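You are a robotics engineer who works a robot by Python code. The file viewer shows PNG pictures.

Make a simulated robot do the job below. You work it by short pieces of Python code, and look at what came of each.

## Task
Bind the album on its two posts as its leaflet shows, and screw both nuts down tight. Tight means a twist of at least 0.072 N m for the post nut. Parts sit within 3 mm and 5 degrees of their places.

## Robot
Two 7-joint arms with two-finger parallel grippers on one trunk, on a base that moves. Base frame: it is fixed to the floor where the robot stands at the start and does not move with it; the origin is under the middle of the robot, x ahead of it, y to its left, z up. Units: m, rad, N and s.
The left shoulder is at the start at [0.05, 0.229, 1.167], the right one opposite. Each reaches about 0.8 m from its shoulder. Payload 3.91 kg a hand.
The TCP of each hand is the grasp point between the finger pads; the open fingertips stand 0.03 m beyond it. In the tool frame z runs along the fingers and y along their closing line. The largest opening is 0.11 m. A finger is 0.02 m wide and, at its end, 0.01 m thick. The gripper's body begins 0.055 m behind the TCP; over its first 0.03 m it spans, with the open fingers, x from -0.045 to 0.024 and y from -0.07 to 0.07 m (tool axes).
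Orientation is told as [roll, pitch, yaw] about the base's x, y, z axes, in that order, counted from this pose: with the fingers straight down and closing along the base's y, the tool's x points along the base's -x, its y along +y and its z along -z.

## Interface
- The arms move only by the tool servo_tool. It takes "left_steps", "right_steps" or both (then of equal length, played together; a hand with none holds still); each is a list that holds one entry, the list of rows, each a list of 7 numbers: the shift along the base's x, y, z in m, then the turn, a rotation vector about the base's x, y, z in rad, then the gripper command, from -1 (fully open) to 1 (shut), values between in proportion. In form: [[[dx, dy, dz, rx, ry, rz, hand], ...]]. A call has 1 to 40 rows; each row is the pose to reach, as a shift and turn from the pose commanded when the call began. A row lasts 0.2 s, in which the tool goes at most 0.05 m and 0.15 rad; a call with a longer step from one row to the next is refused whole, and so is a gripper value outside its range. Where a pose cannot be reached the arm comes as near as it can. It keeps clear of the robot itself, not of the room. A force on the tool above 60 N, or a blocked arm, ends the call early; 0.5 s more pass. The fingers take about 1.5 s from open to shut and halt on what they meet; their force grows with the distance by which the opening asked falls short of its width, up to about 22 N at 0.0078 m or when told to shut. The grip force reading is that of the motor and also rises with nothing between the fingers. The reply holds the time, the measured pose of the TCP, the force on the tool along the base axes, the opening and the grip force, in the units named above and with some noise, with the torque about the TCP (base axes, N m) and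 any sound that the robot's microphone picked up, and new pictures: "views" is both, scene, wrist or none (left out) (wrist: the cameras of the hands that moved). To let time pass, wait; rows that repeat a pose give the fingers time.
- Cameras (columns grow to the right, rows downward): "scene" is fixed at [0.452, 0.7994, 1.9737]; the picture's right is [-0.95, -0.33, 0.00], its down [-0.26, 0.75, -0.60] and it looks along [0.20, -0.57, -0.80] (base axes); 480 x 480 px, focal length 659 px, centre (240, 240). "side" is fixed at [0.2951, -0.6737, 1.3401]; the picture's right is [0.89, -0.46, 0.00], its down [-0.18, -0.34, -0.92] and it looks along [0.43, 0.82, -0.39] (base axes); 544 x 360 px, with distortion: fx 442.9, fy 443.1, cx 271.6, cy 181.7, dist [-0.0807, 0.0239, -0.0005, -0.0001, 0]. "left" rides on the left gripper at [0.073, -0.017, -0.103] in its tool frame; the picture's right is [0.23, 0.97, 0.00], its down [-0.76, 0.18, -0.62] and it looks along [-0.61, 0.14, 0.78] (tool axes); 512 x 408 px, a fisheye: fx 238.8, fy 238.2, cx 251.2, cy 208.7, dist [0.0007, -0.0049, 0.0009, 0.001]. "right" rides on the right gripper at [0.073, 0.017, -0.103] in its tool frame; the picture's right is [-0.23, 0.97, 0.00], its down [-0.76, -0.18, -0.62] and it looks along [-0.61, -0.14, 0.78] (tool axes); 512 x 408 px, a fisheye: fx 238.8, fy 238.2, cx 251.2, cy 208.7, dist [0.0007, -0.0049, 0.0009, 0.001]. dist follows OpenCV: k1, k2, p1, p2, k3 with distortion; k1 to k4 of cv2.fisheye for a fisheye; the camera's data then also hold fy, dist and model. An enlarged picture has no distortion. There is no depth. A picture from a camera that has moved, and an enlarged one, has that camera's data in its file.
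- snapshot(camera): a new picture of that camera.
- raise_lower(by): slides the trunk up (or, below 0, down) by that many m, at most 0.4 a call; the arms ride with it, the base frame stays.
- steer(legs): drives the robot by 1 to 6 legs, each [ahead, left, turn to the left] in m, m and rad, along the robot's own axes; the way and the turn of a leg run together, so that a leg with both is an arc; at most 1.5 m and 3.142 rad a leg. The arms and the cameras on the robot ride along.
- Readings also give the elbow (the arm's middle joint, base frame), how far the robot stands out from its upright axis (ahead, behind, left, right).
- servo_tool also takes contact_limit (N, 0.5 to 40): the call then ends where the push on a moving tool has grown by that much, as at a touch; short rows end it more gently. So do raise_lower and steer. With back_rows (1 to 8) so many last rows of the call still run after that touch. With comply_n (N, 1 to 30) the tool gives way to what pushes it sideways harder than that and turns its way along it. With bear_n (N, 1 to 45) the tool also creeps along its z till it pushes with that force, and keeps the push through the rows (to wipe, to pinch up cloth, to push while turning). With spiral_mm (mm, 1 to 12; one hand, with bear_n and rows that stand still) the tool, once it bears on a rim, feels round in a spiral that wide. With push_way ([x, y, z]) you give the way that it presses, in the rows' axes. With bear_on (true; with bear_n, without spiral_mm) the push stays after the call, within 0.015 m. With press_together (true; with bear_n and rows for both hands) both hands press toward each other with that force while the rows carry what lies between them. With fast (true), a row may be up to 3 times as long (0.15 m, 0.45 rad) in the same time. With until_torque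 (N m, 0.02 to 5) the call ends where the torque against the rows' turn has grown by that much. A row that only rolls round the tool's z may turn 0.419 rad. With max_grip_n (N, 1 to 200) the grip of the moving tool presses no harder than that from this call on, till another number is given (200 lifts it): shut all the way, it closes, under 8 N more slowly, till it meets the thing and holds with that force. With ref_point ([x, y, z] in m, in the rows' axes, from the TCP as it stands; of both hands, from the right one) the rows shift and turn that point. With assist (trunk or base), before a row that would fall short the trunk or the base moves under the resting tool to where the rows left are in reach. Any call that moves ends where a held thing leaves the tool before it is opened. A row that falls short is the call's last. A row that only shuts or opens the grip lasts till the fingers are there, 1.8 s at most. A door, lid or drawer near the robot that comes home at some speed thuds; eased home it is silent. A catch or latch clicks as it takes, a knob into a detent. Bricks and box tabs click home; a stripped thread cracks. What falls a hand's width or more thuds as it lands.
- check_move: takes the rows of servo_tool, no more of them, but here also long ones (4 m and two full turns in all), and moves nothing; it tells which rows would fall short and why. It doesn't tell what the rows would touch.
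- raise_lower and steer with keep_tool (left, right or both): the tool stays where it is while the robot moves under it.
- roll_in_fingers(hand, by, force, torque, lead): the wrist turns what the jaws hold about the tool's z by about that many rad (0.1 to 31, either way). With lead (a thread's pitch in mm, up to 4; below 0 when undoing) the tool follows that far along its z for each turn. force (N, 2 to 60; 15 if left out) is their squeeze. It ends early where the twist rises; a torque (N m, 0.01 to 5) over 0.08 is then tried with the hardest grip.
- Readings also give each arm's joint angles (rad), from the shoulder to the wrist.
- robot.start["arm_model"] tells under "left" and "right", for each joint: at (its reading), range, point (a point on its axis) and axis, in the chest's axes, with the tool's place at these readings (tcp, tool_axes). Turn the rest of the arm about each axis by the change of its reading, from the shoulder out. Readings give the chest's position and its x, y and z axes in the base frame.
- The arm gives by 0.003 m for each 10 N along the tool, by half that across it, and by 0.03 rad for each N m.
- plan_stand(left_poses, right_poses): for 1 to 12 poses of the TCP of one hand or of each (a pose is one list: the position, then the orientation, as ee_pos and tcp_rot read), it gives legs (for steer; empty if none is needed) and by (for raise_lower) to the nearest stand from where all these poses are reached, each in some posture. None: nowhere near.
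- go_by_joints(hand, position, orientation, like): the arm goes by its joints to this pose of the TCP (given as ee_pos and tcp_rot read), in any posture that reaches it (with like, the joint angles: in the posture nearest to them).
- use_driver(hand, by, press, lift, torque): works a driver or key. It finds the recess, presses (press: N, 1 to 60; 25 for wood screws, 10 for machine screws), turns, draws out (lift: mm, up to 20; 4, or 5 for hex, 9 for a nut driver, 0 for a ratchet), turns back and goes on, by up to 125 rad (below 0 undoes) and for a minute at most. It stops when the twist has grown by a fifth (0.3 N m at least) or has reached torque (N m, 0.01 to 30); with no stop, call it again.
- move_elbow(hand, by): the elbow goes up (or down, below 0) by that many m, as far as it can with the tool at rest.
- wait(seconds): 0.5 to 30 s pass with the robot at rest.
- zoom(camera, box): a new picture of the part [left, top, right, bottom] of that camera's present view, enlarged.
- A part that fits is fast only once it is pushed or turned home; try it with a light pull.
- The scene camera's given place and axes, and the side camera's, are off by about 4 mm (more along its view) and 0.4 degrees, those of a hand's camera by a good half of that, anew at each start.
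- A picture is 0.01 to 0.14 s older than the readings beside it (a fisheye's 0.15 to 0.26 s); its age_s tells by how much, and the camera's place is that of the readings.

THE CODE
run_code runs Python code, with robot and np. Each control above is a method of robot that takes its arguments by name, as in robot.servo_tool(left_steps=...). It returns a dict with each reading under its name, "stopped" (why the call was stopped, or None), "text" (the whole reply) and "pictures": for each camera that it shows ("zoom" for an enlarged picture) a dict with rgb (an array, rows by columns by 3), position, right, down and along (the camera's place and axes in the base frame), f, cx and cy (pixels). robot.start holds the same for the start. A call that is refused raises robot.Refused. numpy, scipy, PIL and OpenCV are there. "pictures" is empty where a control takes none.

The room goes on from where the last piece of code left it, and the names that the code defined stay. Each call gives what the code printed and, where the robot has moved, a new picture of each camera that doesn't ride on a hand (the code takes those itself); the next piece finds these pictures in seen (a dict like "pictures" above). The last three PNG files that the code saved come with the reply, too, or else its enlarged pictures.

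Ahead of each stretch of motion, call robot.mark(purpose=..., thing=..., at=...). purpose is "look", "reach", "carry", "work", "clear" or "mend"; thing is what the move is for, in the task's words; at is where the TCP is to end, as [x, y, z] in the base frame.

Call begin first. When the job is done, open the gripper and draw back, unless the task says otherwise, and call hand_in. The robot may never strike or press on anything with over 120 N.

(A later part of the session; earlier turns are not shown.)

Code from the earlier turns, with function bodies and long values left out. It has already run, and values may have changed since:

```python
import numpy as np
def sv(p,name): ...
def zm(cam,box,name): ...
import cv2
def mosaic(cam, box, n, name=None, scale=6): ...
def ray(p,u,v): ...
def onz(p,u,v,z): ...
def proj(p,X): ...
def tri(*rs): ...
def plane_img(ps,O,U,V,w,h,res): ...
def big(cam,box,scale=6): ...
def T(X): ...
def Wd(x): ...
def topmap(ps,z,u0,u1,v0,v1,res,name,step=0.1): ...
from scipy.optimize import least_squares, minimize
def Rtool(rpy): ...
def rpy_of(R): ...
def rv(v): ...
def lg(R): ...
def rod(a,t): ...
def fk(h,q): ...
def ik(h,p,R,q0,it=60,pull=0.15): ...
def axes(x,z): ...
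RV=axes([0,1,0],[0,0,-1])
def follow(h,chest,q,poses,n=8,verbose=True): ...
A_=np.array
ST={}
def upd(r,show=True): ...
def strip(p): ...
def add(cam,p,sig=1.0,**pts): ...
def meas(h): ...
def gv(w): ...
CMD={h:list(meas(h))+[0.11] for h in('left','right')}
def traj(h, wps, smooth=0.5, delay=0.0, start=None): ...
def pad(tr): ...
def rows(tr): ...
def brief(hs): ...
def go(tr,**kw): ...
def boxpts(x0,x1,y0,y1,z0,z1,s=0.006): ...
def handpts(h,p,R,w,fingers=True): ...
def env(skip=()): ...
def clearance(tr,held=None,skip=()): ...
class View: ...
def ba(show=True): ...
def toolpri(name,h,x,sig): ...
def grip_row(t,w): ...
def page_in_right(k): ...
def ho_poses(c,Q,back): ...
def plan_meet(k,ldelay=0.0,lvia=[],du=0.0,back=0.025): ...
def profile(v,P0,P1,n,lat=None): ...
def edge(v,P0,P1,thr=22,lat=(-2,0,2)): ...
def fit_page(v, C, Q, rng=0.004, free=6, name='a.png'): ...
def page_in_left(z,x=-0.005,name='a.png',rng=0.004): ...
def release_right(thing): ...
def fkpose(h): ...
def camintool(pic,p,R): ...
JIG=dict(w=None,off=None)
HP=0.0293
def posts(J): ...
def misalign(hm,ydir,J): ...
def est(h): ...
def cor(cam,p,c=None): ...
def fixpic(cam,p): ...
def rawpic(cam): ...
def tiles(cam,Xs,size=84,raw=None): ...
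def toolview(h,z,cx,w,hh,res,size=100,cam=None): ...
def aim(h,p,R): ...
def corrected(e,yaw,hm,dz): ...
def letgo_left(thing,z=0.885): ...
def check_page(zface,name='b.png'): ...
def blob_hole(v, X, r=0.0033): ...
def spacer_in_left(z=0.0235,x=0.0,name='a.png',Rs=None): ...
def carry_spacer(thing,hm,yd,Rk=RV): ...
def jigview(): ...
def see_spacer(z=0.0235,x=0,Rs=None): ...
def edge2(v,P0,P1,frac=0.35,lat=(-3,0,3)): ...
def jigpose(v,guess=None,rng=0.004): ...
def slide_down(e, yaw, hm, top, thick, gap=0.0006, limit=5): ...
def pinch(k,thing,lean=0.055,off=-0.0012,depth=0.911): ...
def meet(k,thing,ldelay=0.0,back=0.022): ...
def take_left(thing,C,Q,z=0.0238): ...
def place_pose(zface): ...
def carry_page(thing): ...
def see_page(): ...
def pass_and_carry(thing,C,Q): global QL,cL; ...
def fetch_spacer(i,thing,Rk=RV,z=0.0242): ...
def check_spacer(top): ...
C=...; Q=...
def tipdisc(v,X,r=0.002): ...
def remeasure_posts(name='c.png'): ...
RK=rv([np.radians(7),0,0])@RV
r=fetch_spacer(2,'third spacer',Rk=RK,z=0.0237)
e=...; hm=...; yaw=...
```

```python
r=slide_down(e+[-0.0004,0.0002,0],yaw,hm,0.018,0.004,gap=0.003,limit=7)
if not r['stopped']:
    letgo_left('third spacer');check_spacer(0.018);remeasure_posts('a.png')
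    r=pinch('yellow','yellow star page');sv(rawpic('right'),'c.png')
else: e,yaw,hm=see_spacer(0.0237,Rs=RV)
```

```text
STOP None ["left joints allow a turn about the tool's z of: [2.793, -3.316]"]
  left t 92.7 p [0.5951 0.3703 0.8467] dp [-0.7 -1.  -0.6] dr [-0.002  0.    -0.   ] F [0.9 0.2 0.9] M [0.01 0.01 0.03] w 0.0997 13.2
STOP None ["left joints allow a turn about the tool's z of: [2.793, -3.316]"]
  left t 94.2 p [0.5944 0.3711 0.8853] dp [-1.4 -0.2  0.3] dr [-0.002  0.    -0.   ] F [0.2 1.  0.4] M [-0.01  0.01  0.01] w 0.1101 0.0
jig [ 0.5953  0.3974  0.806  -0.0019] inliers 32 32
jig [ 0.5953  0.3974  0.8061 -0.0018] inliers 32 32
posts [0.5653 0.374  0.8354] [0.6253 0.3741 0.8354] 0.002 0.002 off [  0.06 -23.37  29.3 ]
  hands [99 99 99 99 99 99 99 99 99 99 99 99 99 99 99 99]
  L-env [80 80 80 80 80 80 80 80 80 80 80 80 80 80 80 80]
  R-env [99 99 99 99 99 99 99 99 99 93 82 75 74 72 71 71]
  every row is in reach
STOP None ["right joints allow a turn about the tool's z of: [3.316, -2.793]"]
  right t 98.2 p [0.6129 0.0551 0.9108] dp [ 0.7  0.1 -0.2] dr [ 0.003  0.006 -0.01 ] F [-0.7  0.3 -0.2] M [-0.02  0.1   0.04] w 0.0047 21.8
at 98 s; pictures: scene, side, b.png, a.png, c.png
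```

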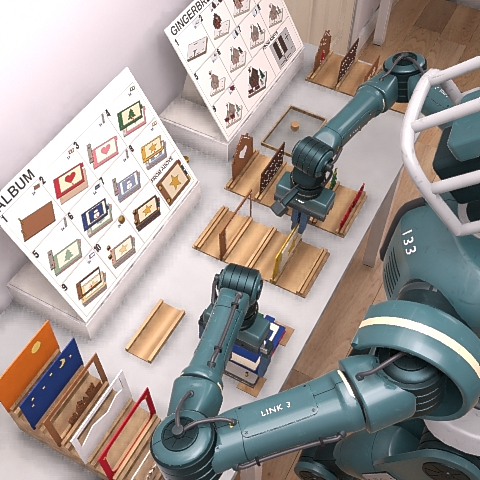

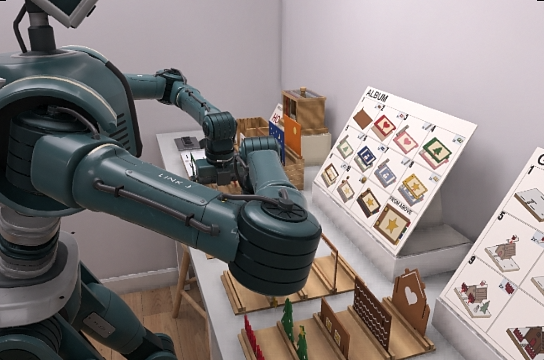

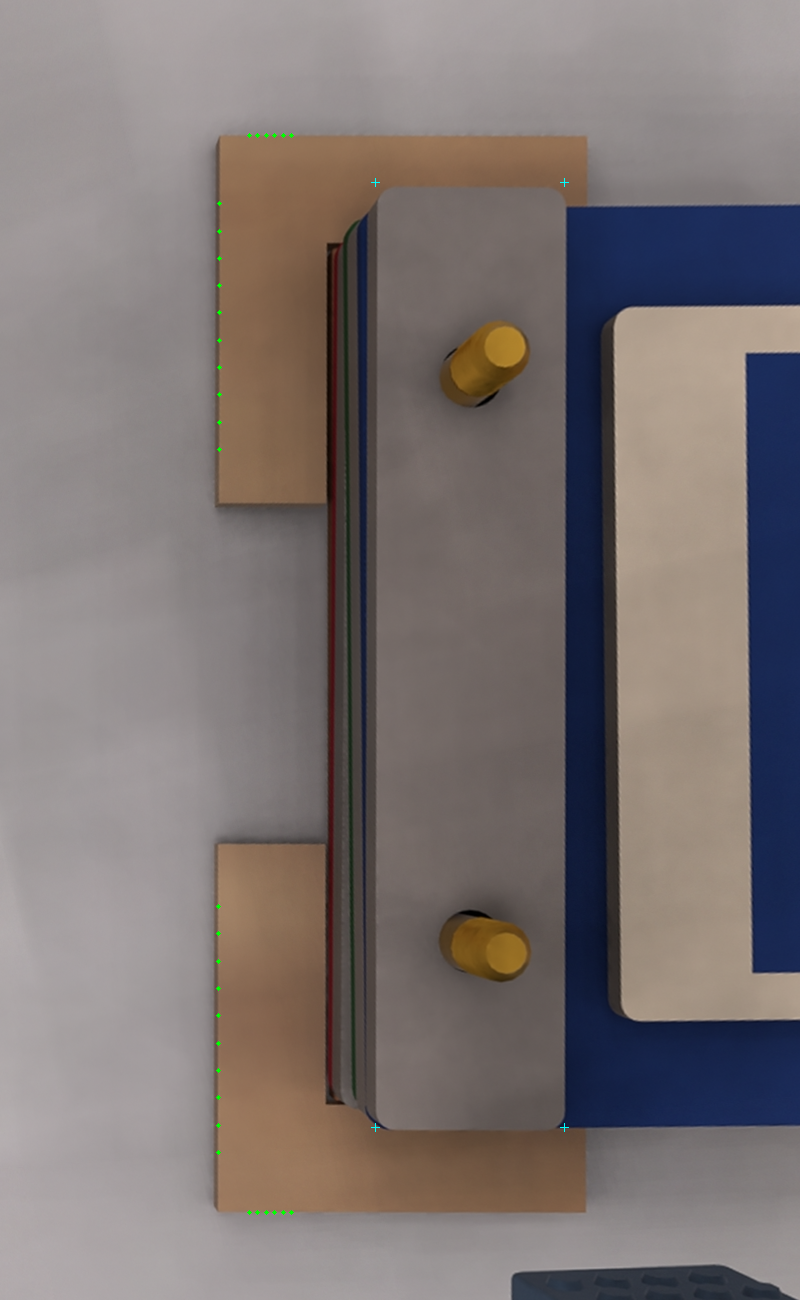

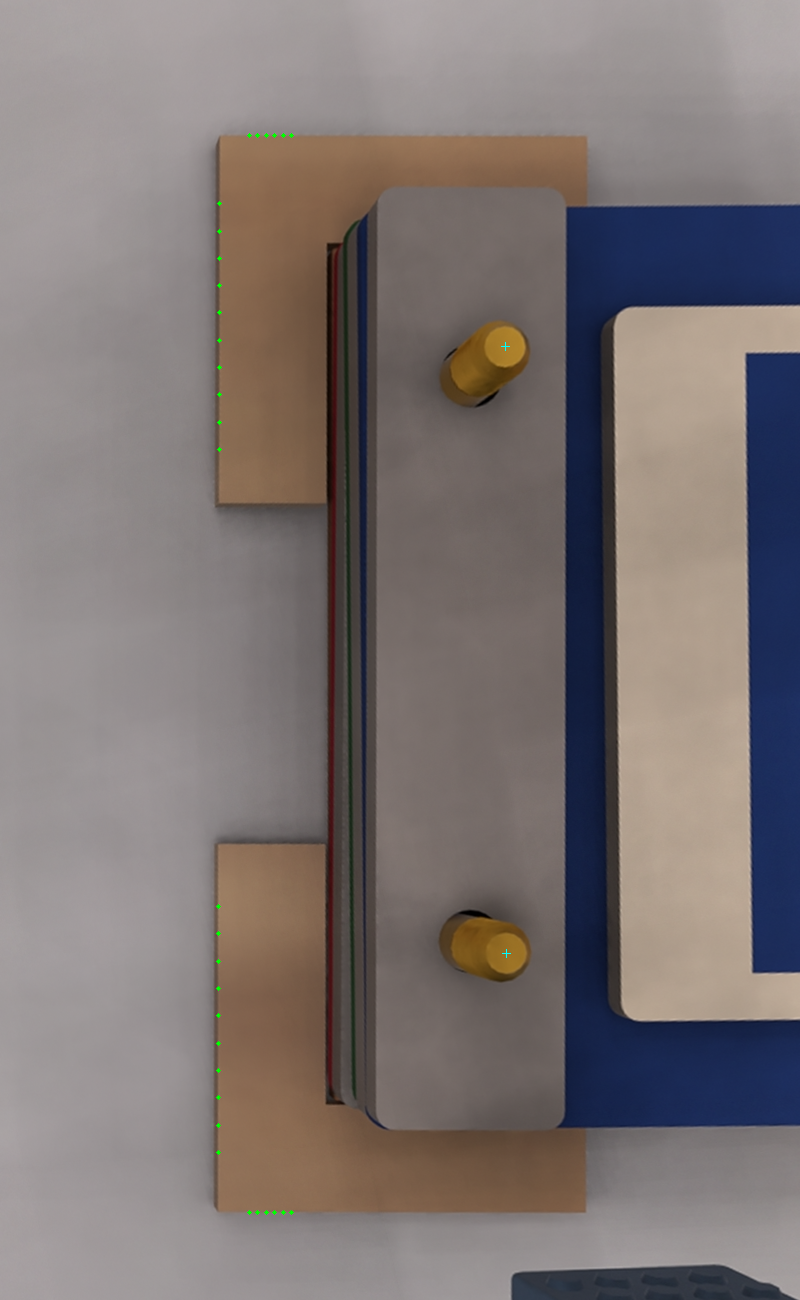

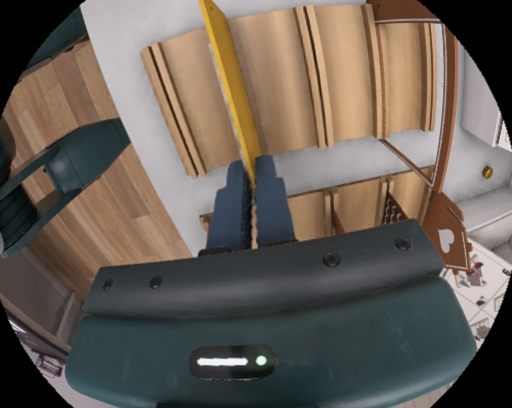

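```python
zn3=zm('right',[430,125,512,207],'c.png');zn3_pose=(CMD['right'][0].copy(),meas('right')[1])
POST=A_([0.5956,0.3737,0.8330])
r=meet('yellow','yellow star page',ldelay=0.8)
if r and not r['stopped']:
    C,Q=page_in_left(0.052);p,R=est('left')
    if np.abs(R.T@(C-p)-[-0.005,0.001,0.052]).max()<0.003 and np.abs(lg(R.T@Q)).max()<0.04:
        e,yaw,hm=pass_and_carry('yellow star page',C,Q)
```

```text
16 19
  hands [99 99 99 99 99 99 99 98 79 70 44 34 43 55 50 39 24 17 16]
  L-env [80 80 80 80 83 91 99 99 99 99 99 99 99 99 99 99 99 99 99]
  R-env [42 42 42 42 42 51 62 73 85 91 86 83 81 80 81 81 81 81 81]
  every row is in reach
STOP None ["left joints allow a turn about the tool's z of: [3.84, -4.712]", "right joints allow a turn about the tool's z of: [3.316, -3.316]"]
  right t 102.5 p [0.6863 0.1103 1.0404] dp [ 1.9 -0.1 -2.2] dr [-0.001  0.007 -0.007] F [-0.5  0.1 -0.9] M [-0.01  0.02  0.02] w 0.0047 22.1
  left t 102.5 p [0.6687 0.1923 1.0347] dp [-1.4 -1.2 -0.1] dr [ 0.006 -0.002  0.002] F [-0.4  1.  -0.4] M [ 0.02 -0.01  0.03] w 0.1101 0.0
inliers 85 of 85 rms mm 0.03
in tool [-5.22  1.04 53.41] rot [-0.0152 -0.0142 -0.0071]
STOP None ["left joints allow a turn about the tool's z of: [3.84, -4.712]"]
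  left t 104.6 p [0.6832 0.1744 1.0157] dp [-1.  -1.7  0.4] dr [-0.    -0.006 -0.004] F [0.2 0.1 0.1] M [ 0.01  0.   -0.02] w 0.0995 14.0
inliers 64 of 64 rms mm 0.034
in tool [-4.56 -0.08 22.86] rot [ 0.0012  0.0006 -0.0037]
STOP None ["right joints allow a turn about the tool's z of: [3.316, -3.316]"]
  right t 106.5 p [0.7054 0.0827 1.0788] dp [ 0.5 -1.3 -0.9] dr [-0.002  0.007 -0.008] F [-0.7  0.4  0.8] M [0.   0.   0.02] w 0.03 0.1
inliers 71 of 71 rms mm 0.042
in tool [-4.55 -0.08 22.84] rot [ 0.0015 -0.0001 -0.0035]
  hands [30 40 54 61 72 87 99 99 99 99 99 99 99 99 99]
  L-env [81 85 88 92 90 90 91 92 97 99 99 99 99 99 99]
  R-env [99 99 99 99 99 99 99 99 99 99 99 99 99 99 99]
  every row is in reach
STOP None ["left joints allow a turn about the tool's z of: [2.967, -3.491]"]
  left t 110.1 p [0.5957 0.3193 0.8635] dp [0.  1.  0.2] dr [-0.    -0.002  0.001] F [0.7 0.  0.4] M [-0.02 -0.01  0.  ] w 0.0994 13.6
jig [0.5941 0.3958 0.8041 0.009 ] inliers 32 32
inliers 70 of 71 rms mm 0.045
in tool [-4.58  0.26 22.59] rot [ 0.0215  0.0015 -0.0032]
posts minus holes mm [-1.58 -1.28 -7.42] yaw 0.0083
tilt [0.0015 0.0185 0.0008]
at 110 s; pictures: scene, side, c.png, a.png, b.png
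```

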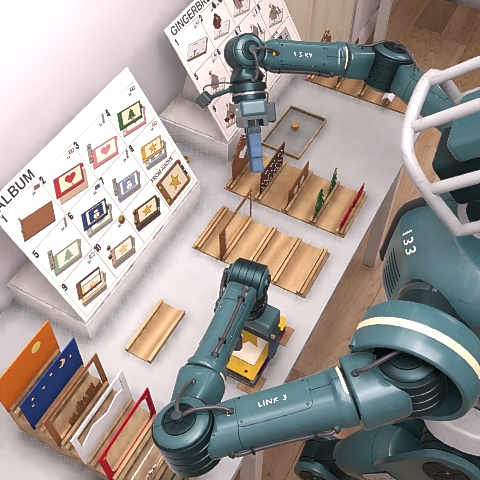

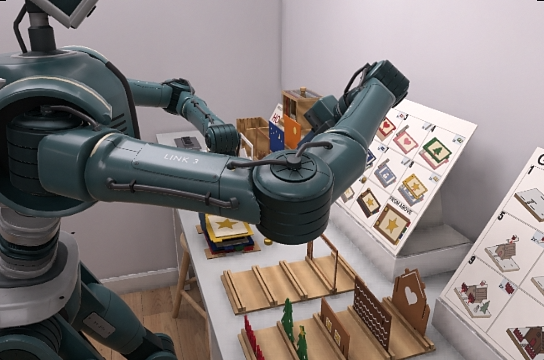

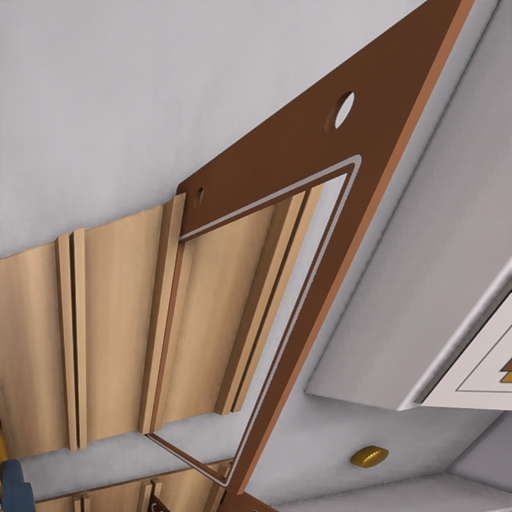

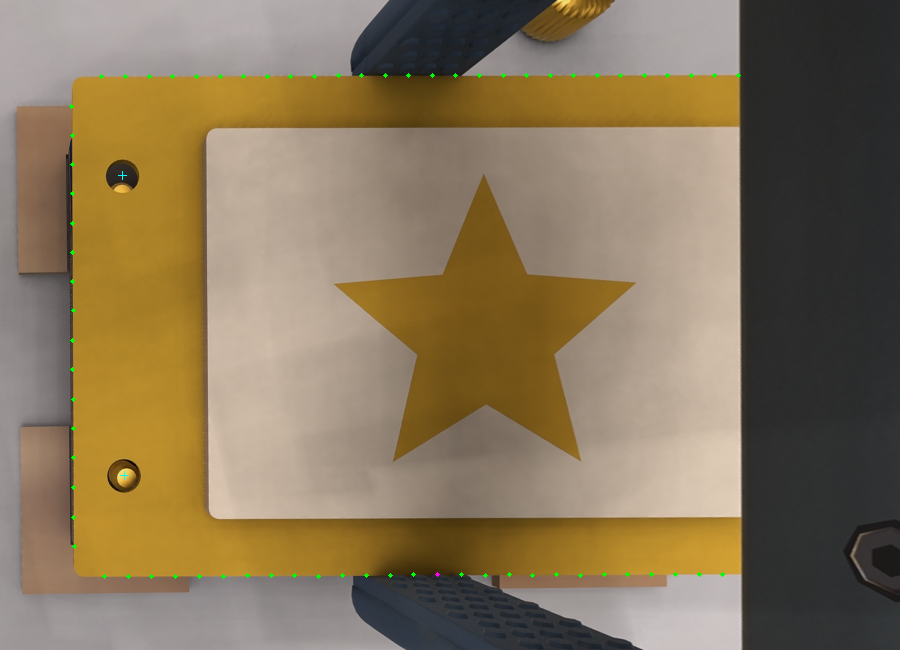

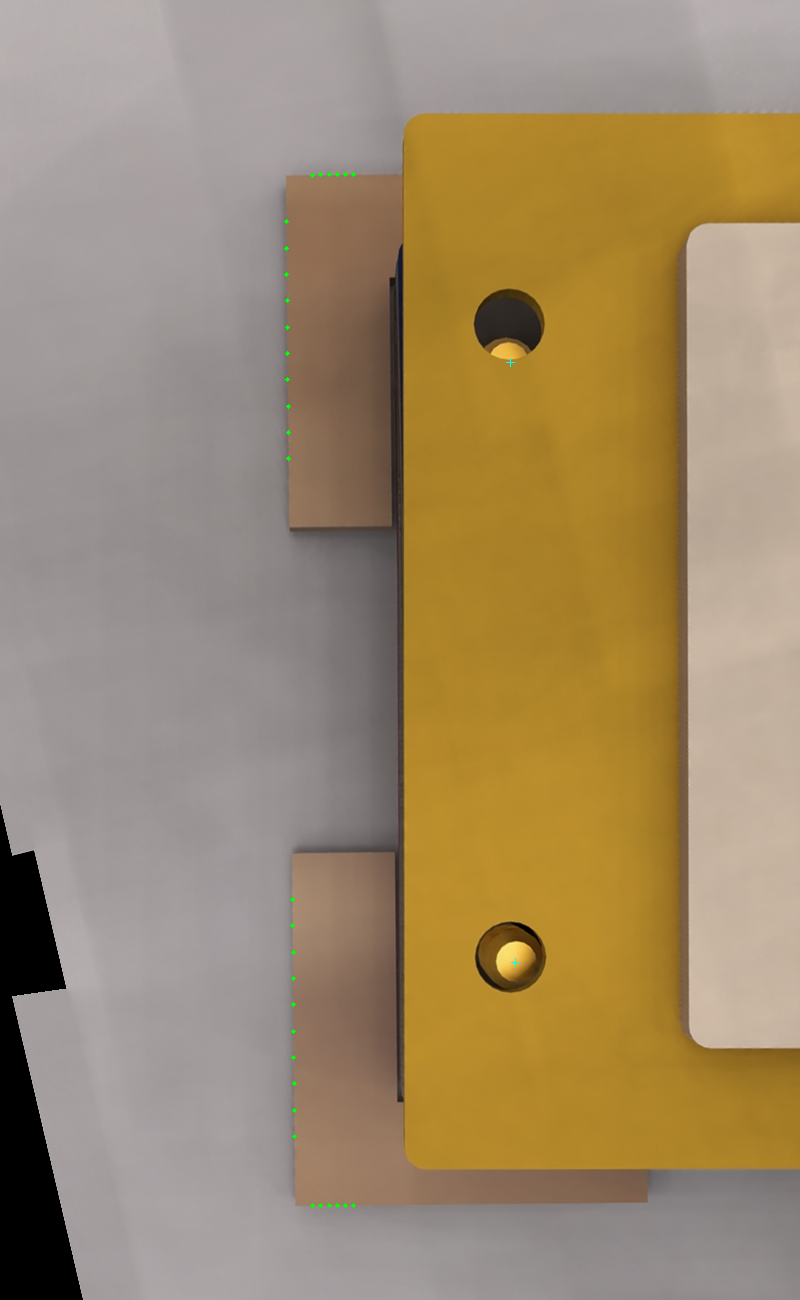

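```python
e,yaw,hm=see_page()
print(rawpic('left')['age_s'])
```

```text
jig [0.5941 0.3958 0.8041 0.0091] inliers 32 32
inliers 69 of 71 rms mm 0.029
in tool [-4.58  0.21 22.65] rot [ 0.0187  0.0022 -0.0033]
posts minus holes mm [-1.52 -1.28 -7.4 ] yaw 0.0081
tilt [0.0022 0.0157 0.001 ]
0.189
at 110 s; pictures: a.png, b.png
```

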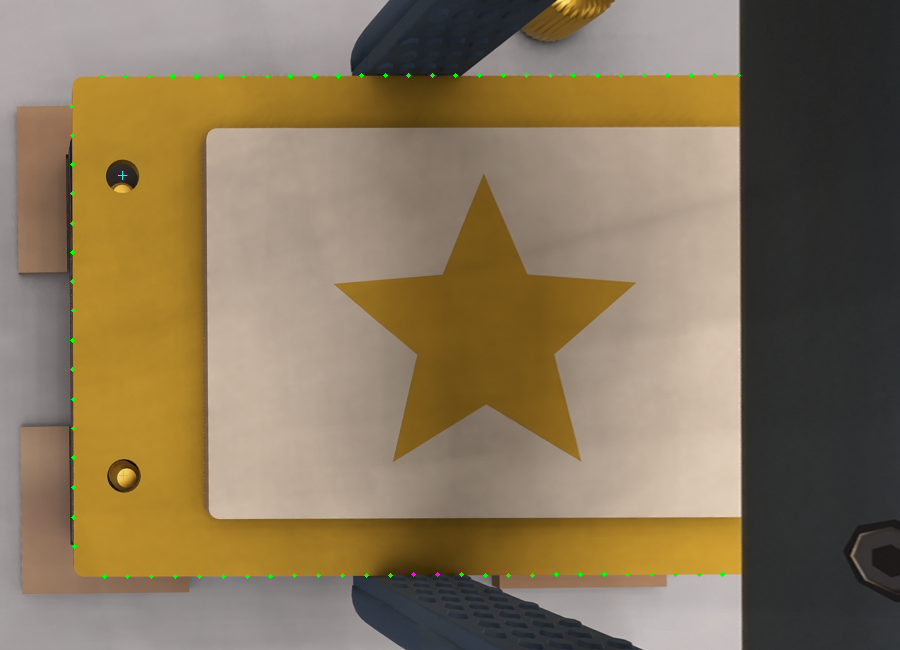

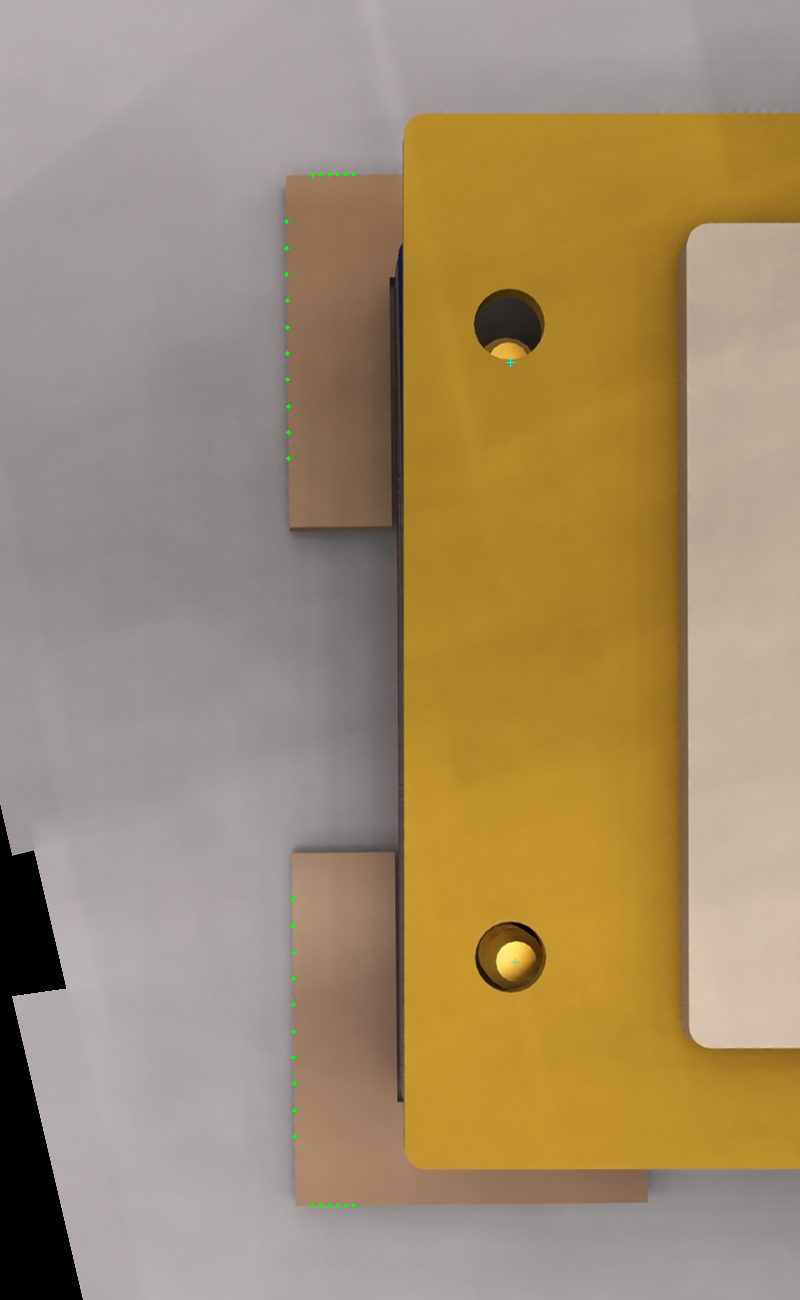

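```python
p1,R1_=corrected(e*0.7,yaw*0.3,hm,-0.003)
go({'left':traj('left',[(p1,R1_,0,0.012)],smooth=0.2)})
e,yaw,hm=see_page()
if np.abs(e[:2]).max()<0.0013:
    p1,R1_=corrected(e,yaw,hm,-0.0005);p2,_=corrected(e,yaw,hm,e[2]-HP+0.020+0.0018)
    r=go({'left':traj('left',[(p1,R1_,0,0.005),(p2,R1_,0,0.02)],smooth=0.2)},contact_limit=7)
    e,yaw,hm=see_page()
    if e[2]>0.005:
        letgo_left('yellow star page');J=check_page(0.824,'c.png');remeasure_posts('a.png')
```

```text
STOP None ["left joints allow a turn about the tool's z of: [2.967, -3.491]"]
  left t 110.9 p [0.5933 0.3167 0.8607] dp [-1.5 -0.7  0.4] dr [-0.    -0.002 -0.001] F [-0.7 -0.5  0.3] M [-0.01  0.03  0.01] w 0.0994 13.2
jig [ 0.595   0.3965  0.8025 -0.    ] inliers 32 32
inliers 70 of 71 rms mm 0.043
in tool [-4.58  0.17 22.68] rot [ 0.0167  0.0016 -0.0032]
posts minus holes mm [ 0.14  0.33 -5.93] yaw -0.0009
tilt [0.0016 0.0137 0.0008]
STOP None ["left joints allow a turn about the tool's z of: [2.967, -3.491]"]
  left t 112.3 p [0.594  0.3171 0.8481] dp [-0.8 -0.6  1.2] dr [ 0.003 -0.004 -0.001] F [ 0.3 -0.7  3.1] M [ 0.16 -0.05  0.04] w 0.0995 13.7
jig [ 0.5955  0.3969  0.8016 -0.0012] inliers 32 32
inliers 71 of 71 rms mm 0.045
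in tool [-4.6   0.07 22.72] rot [ 0.011   0.0112 -0.0033]
posts minus holes mm [0.54 0.42 5.88] yaw -0.0013
tilt [ 0.0142  0.006  -0.    ]
STOP None ["left joints allow a turn about the tool's z of: [2.793, -3.316]"]
  left t 113.9 p [0.5928 0.3169 0.8842] dp [-2.  -0.8 -0.8] dr [-0.001  0.003 -0.003] F [ 0.4 -0.6 -0.4] M [-0.03  0.02  0.  ] w 0.1096 0.1
jig [ 0.596   0.3968  0.8053 -0.0027] inliers 32 32
inliers 91 of 91 rms mm 0.033
face above base mm 21.4 tilt [ 0.0328  0.0008 -0.0016] xy [-0.7 -0.4 -5.9]
jig [ 0.596   0.3968  0.8052 -0.0029] inliers 32 32
posts [0.566  0.3735 0.8345] [0.626  0.3736 0.8345] 0.002 0.002 off [  0.03 -23.3   29.3 ]
at 114 s; pictures: scene, side, b.png, c.png, a.png
```

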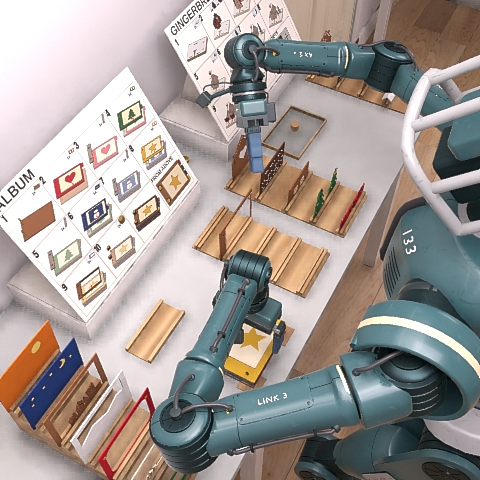

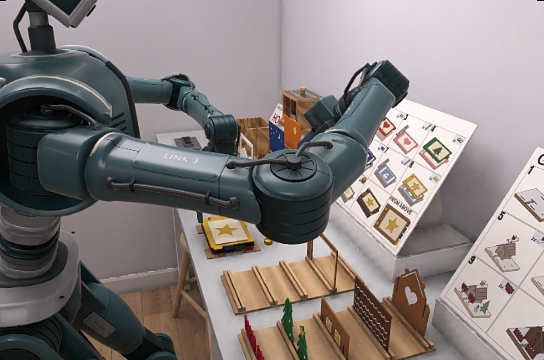

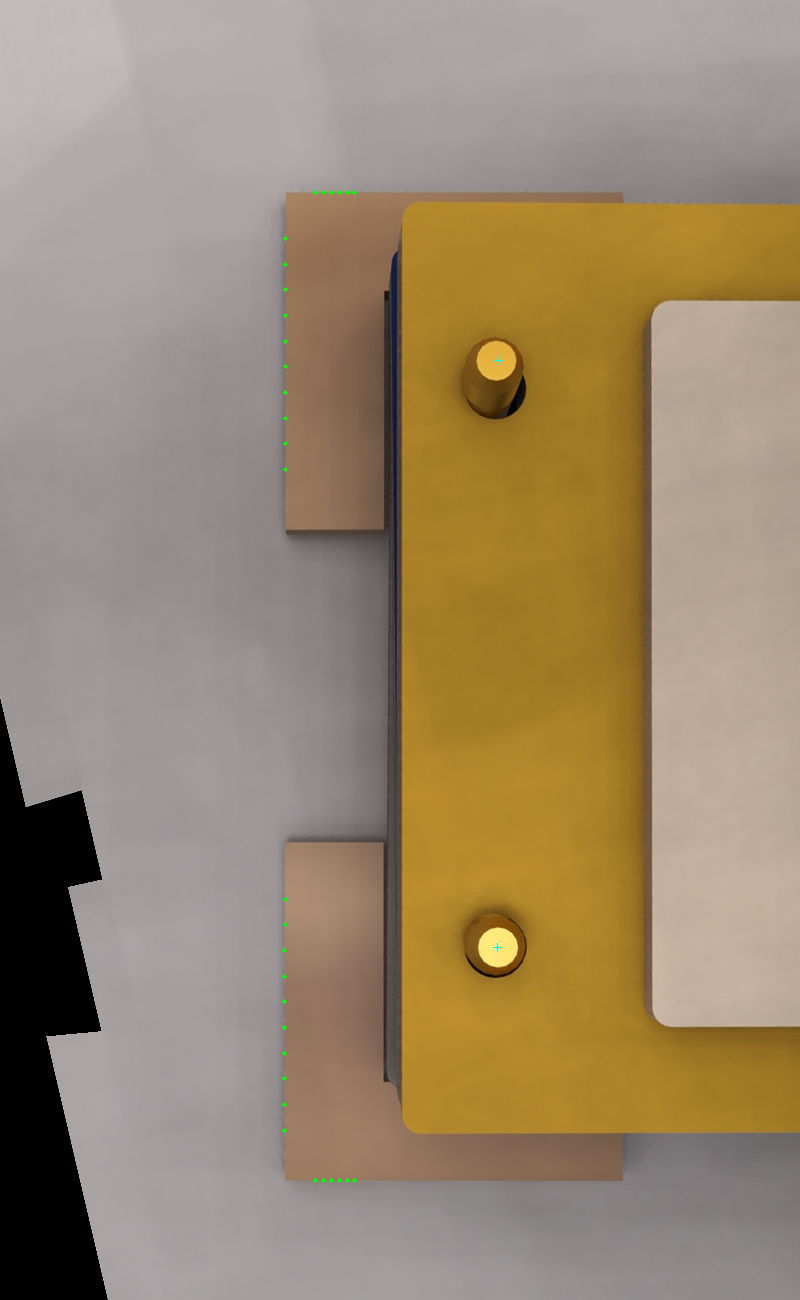

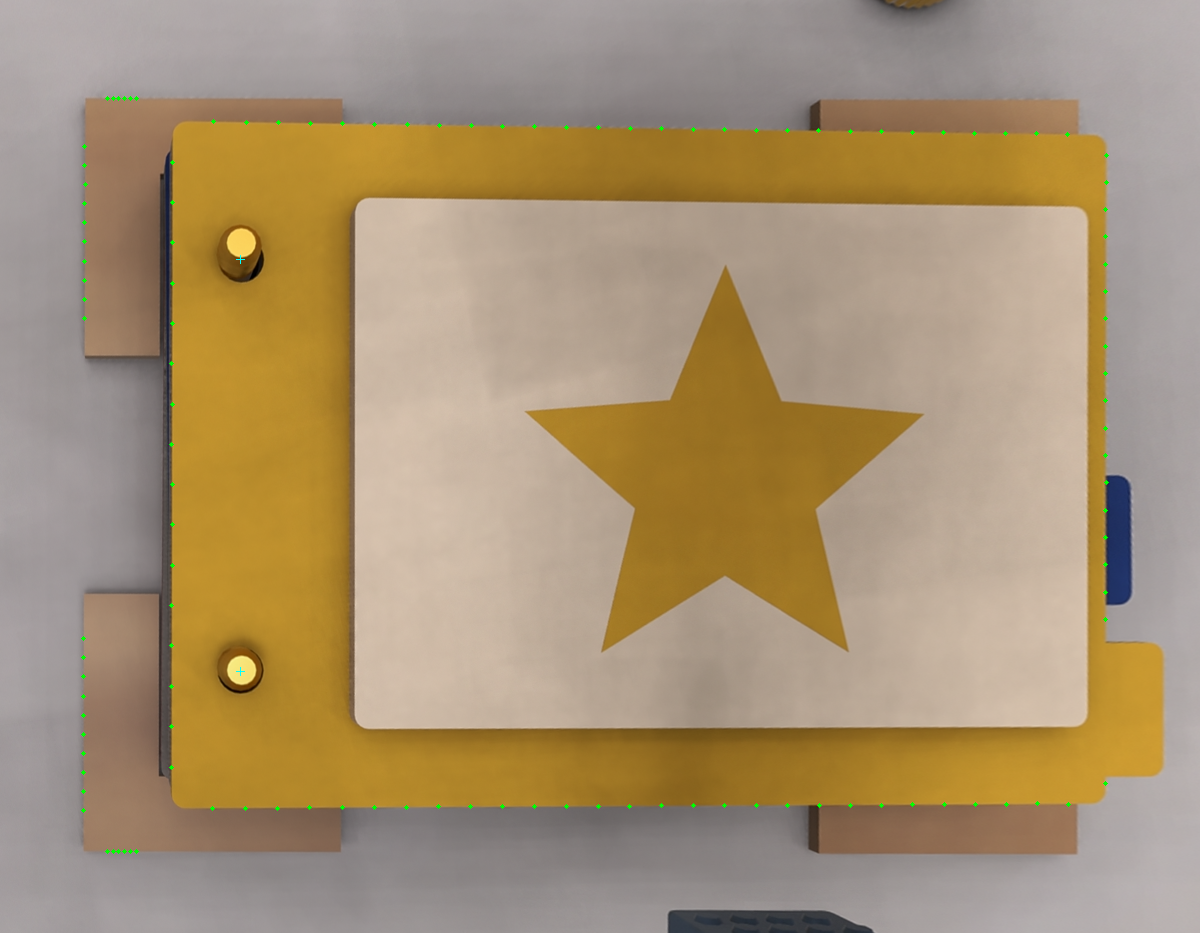

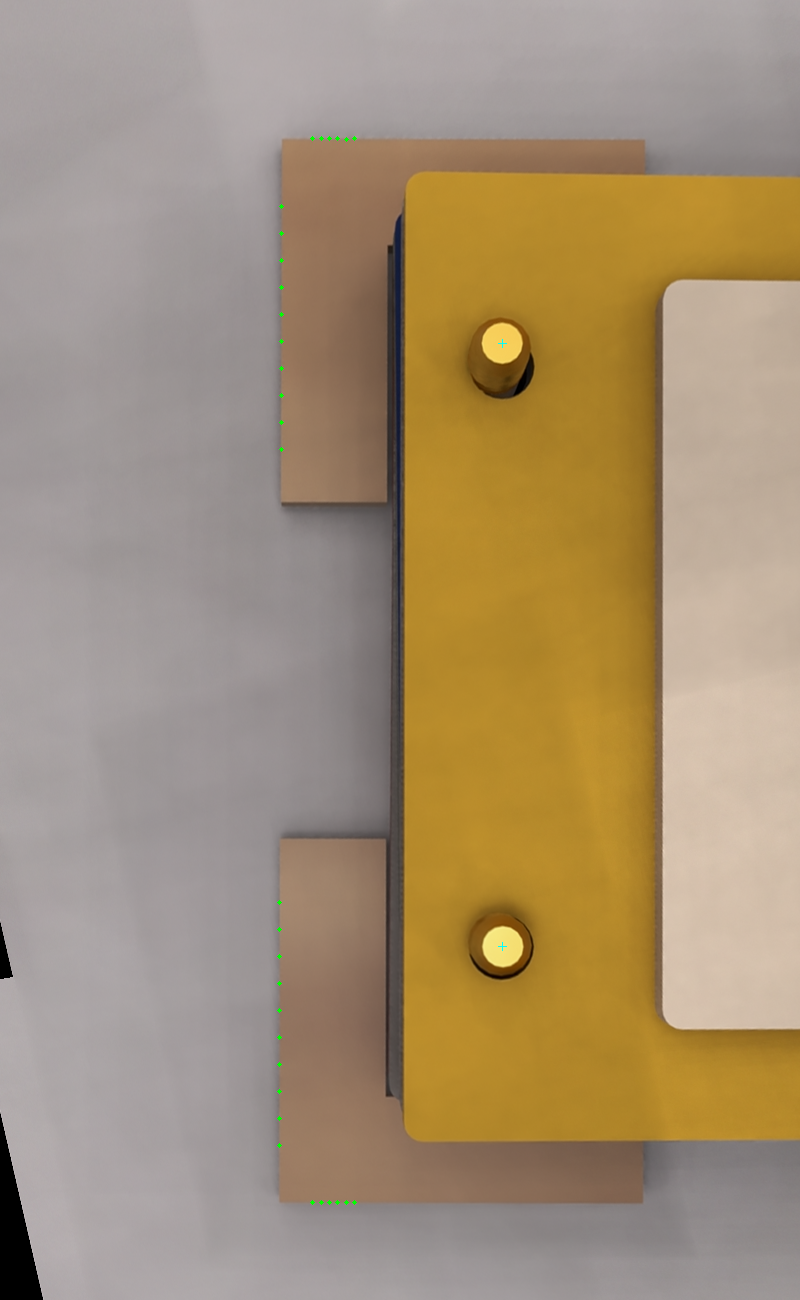

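```python
pg=A_([0.5952,CMD['left'][0][1],0.8492])
robot.mark(purpose='mend',thing='yellow star page',at=Wd(pg).tolist())
r=go({'left':grip_row(traj('left',[(pg,None,0.11,0.06)],smooth=0.4),0)})
def see_close(z=0.0245):
    vj=View('left',[POST[0],POST[1],0.8335],0.03,0.08,0.00005,size=60)
    C,Q=page_in_left(z,-0.0046,rng=0.003);hm=C+Q[:,0]*.06
    J=jigpose(jigview());m,a,b=posts(J);(a,_),(b,_)=tipdisc(vj,a),tipdisc(vj,b)
    e=(a+b)/2-hm;yaw=np.arctan2(*(b-a)[1::-1])-np.arctan2(Q[1,1],Q[0,1]);print('posts-holes',(e*1000).round(2),'yaw',round(yaw,4),'tilt',lg(Q@RV.T).round(4))
    for X in(a,b):
        X=A_([X[0],X[1],hm[2]]);c=vj.px(X);rr=np.linalg.norm(vj.px(X+[0.00333,0,0])-c)
        for t in np.linspace(0,6.283,24): cv2.circle(vj.im,(int(c[0]+rr*np.cos(t)),int(c[1]+rr*np.sin(t))),1,(0,255,255),-1)
    vj.save('b.png',[a,b]);return e,yaw,hm
e,yaw,hm=see_close()
```

```text
STOP None ["left joints allow a turn about the tool's z of: [2.967, -3.491]"]
  left t 116.0 p [0.594  0.3182 0.8493] dp [-1.2  0.5  0.1] dr [ 0.002 -0.004 -0.   ] F [ 0.4  0.4 -0.1] M [-0.02 -0.02  0.  ] w 0.0992 14.0
inliers 69 of 72 rms mm 0.04
in tool [-4.76  0.15 24.21] rot [ 0.0133  0.03   -0.0031]
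jig [ 0.5958  0.3966  0.8035 -0.0008] inliers 32 32
posts-holes [0.25 0.36 5.87] yaw 0.0022 tilt [0.032  0.0083 0.0008]
at 116 s; pictures: scene, side, a.png, b.png
```

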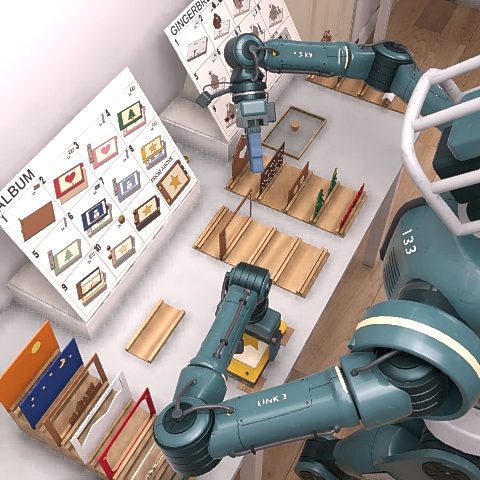

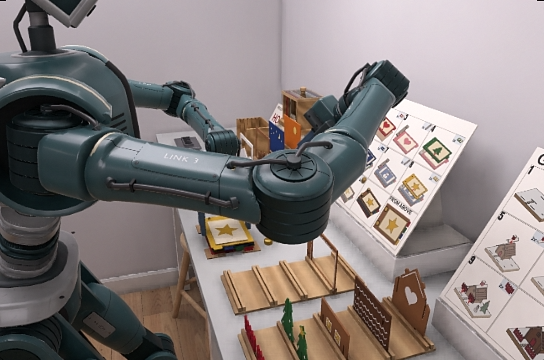

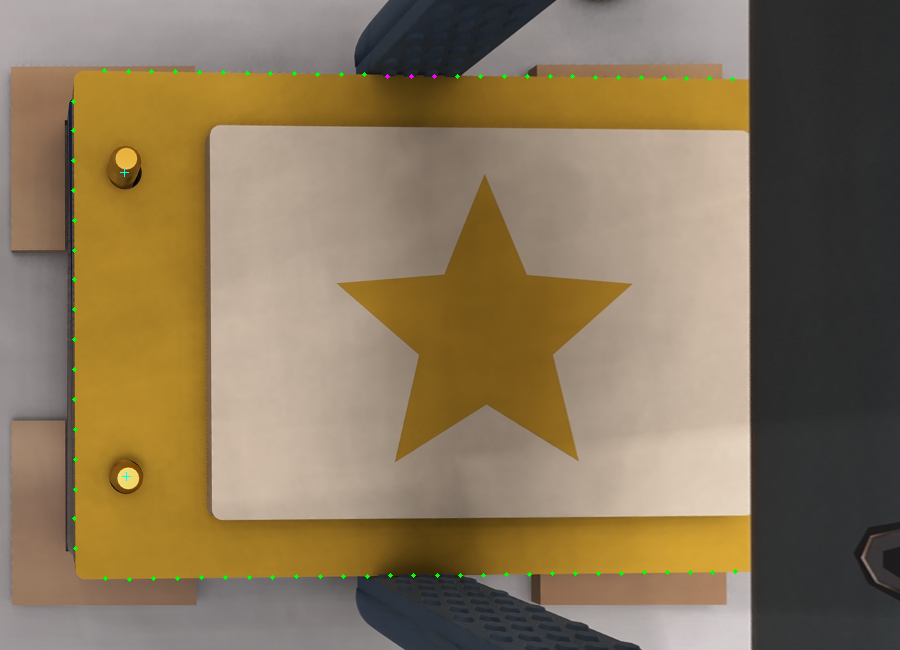

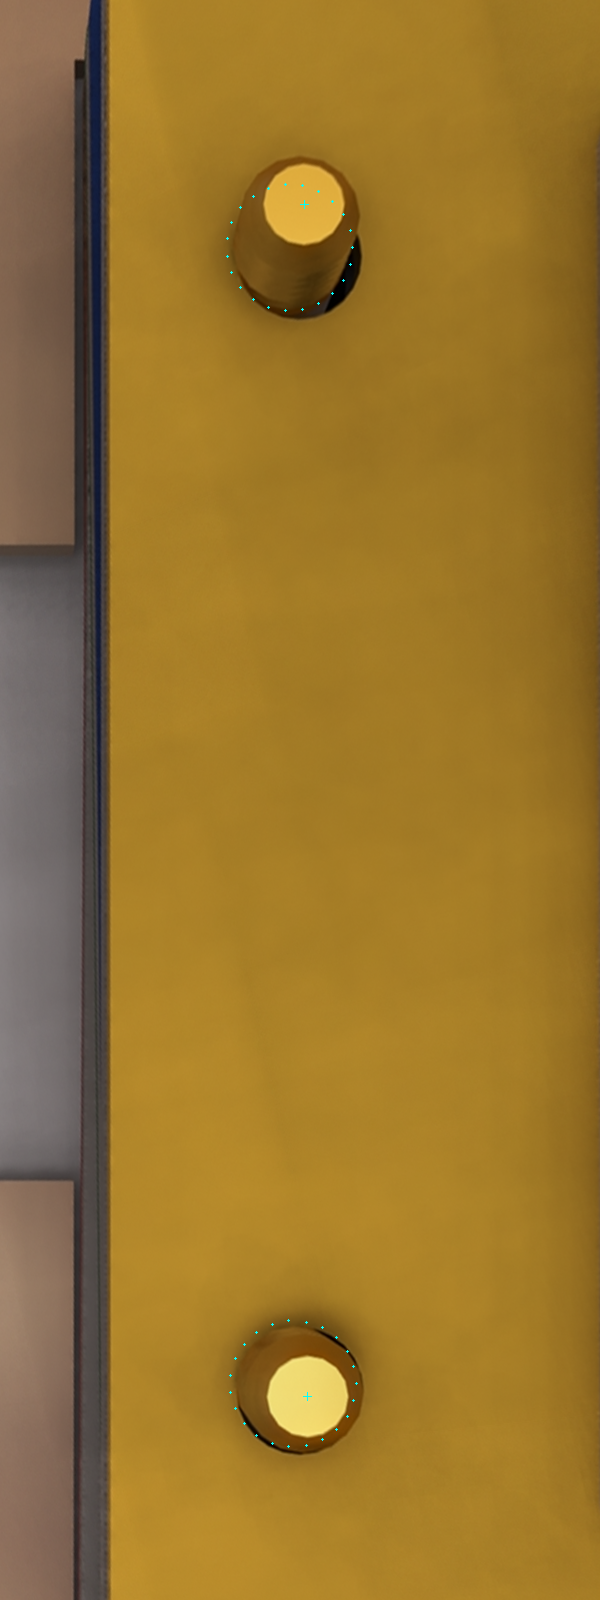

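```python
p,R,_=CMD['left'];p1=p+[0.0004,0.0004,0.0001]
piv=A_([p1[0],0.246,0.8235]);Y=rv([-0.027,0,0])
r=go({'left':traj('left',[(p1,R,0,0.002),(piv+Y@(p1-piv),Y@R,0,0.004)],smooth=0.1)},contact_limit=5)
e,yaw,hm=see_close()
```

```text
STOP None ["left joints allow a turn about the tool's z of: [2.967, -3.491]"]
  left t 117.5 p [0.595  0.319  0.8472] dp [-0.6  0.2 -0.1] dr [ 0.003 -0.002 -0.004] F [ 0.5  0.4 -0.1] M [-0.    0.02  0.02] w 0.0992 13.8
inliers 66 of 72 rms mm 0.029
in tool [-4.71  0.28 24.08] rot [ 0.0202  0.0298 -0.0031]
jig [ 0.5954  0.3968  0.8032 -0.0029] inliers 32 32
posts-holes [-0.52  0.05  8.75] yaw 0.0022 tilt [ 0.0058  0.0163 -0.0034]
at 118 s; pictures: scene, side, a.png, b.png
```

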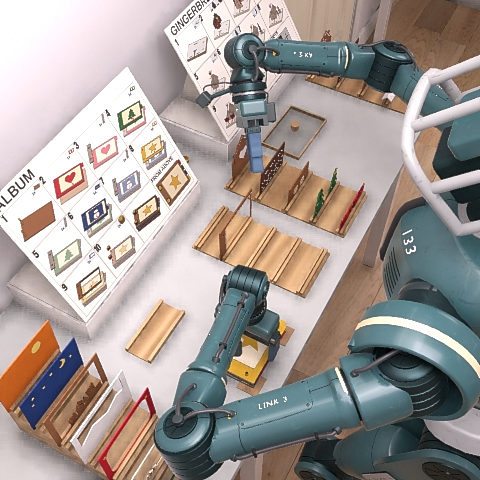

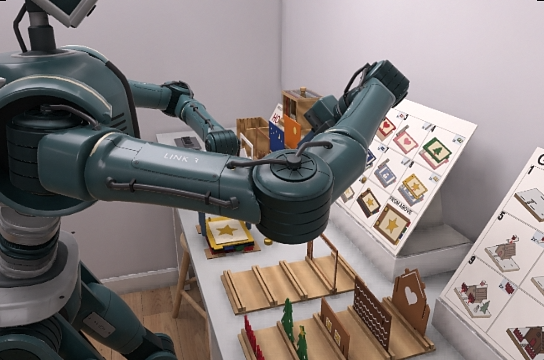

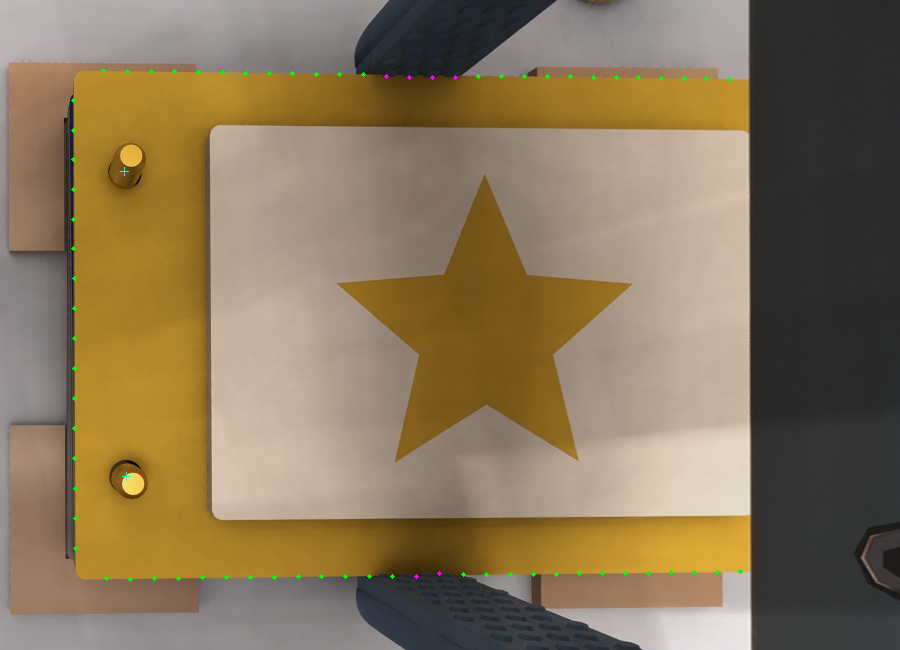

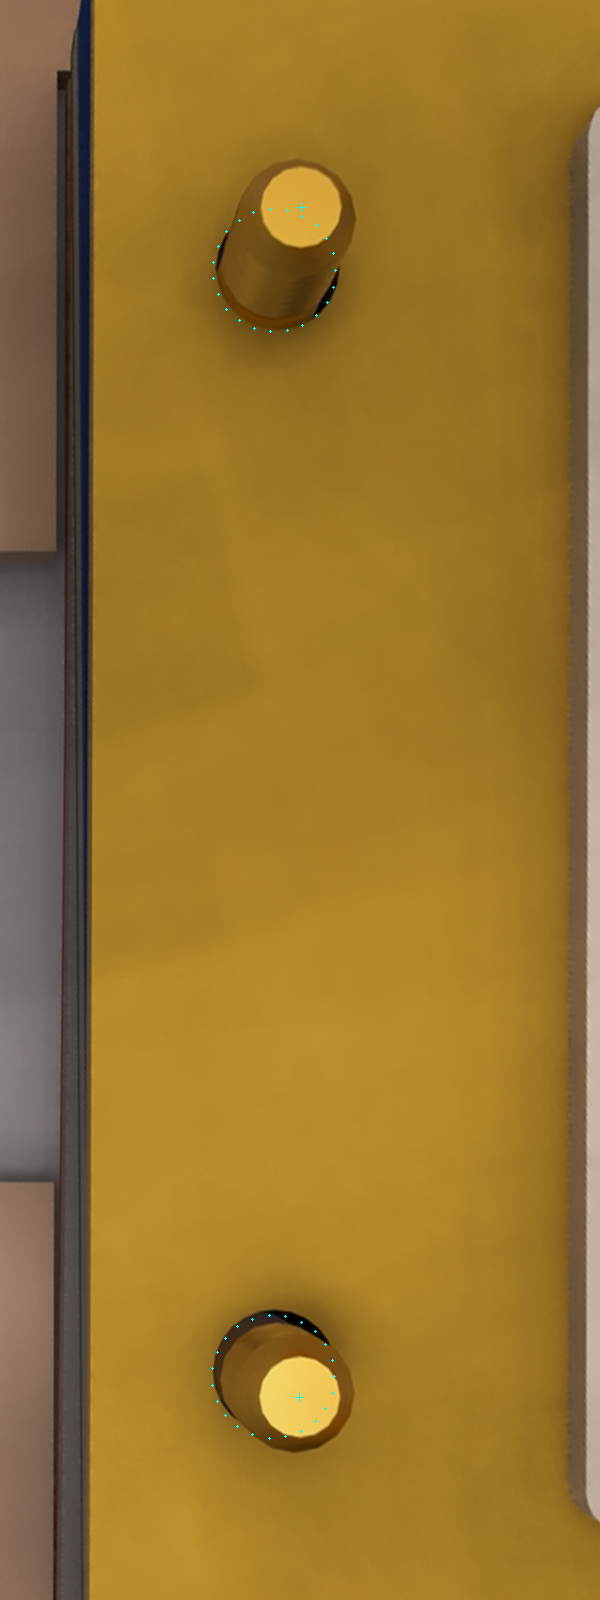

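```python
letgo_left('yellow star page');J=check_page(0.824,'c.png');remeasure_posts('b.png')
```

```text
STOP None ["left joints allow a turn about the tool's z of: [2.793, -3.316]"]
  left t 119.1 p [0.5928 0.319  0.8851] dp [-2.8  0.3  0.1] dr [ 0.003 -0.002 -0.004] F [-0.9 -0.2  1. ] M [ 0.02 -0.01 -0.01] w 0.1098 0.0
jig [ 0.5961  0.3964  0.8049 -0.0035] inliers 32 32
inliers 91 of 91 rms mm 0.025
face above base mm 19.5 tilt [ 0.0035  0.0035 -0.0051] xy [ 0.8  0.  -9.6]
jig [ 0.5961  0.3964  0.8049 -0.0035] inliers 32 32
posts [0.5663 0.3732 0.8342] [0.6263 0.3731 0.8342] 0.002 0.002 off [  0.27 -23.25  29.3 ]
at 119 s; pictures: scene, side, c.png, b.png
```

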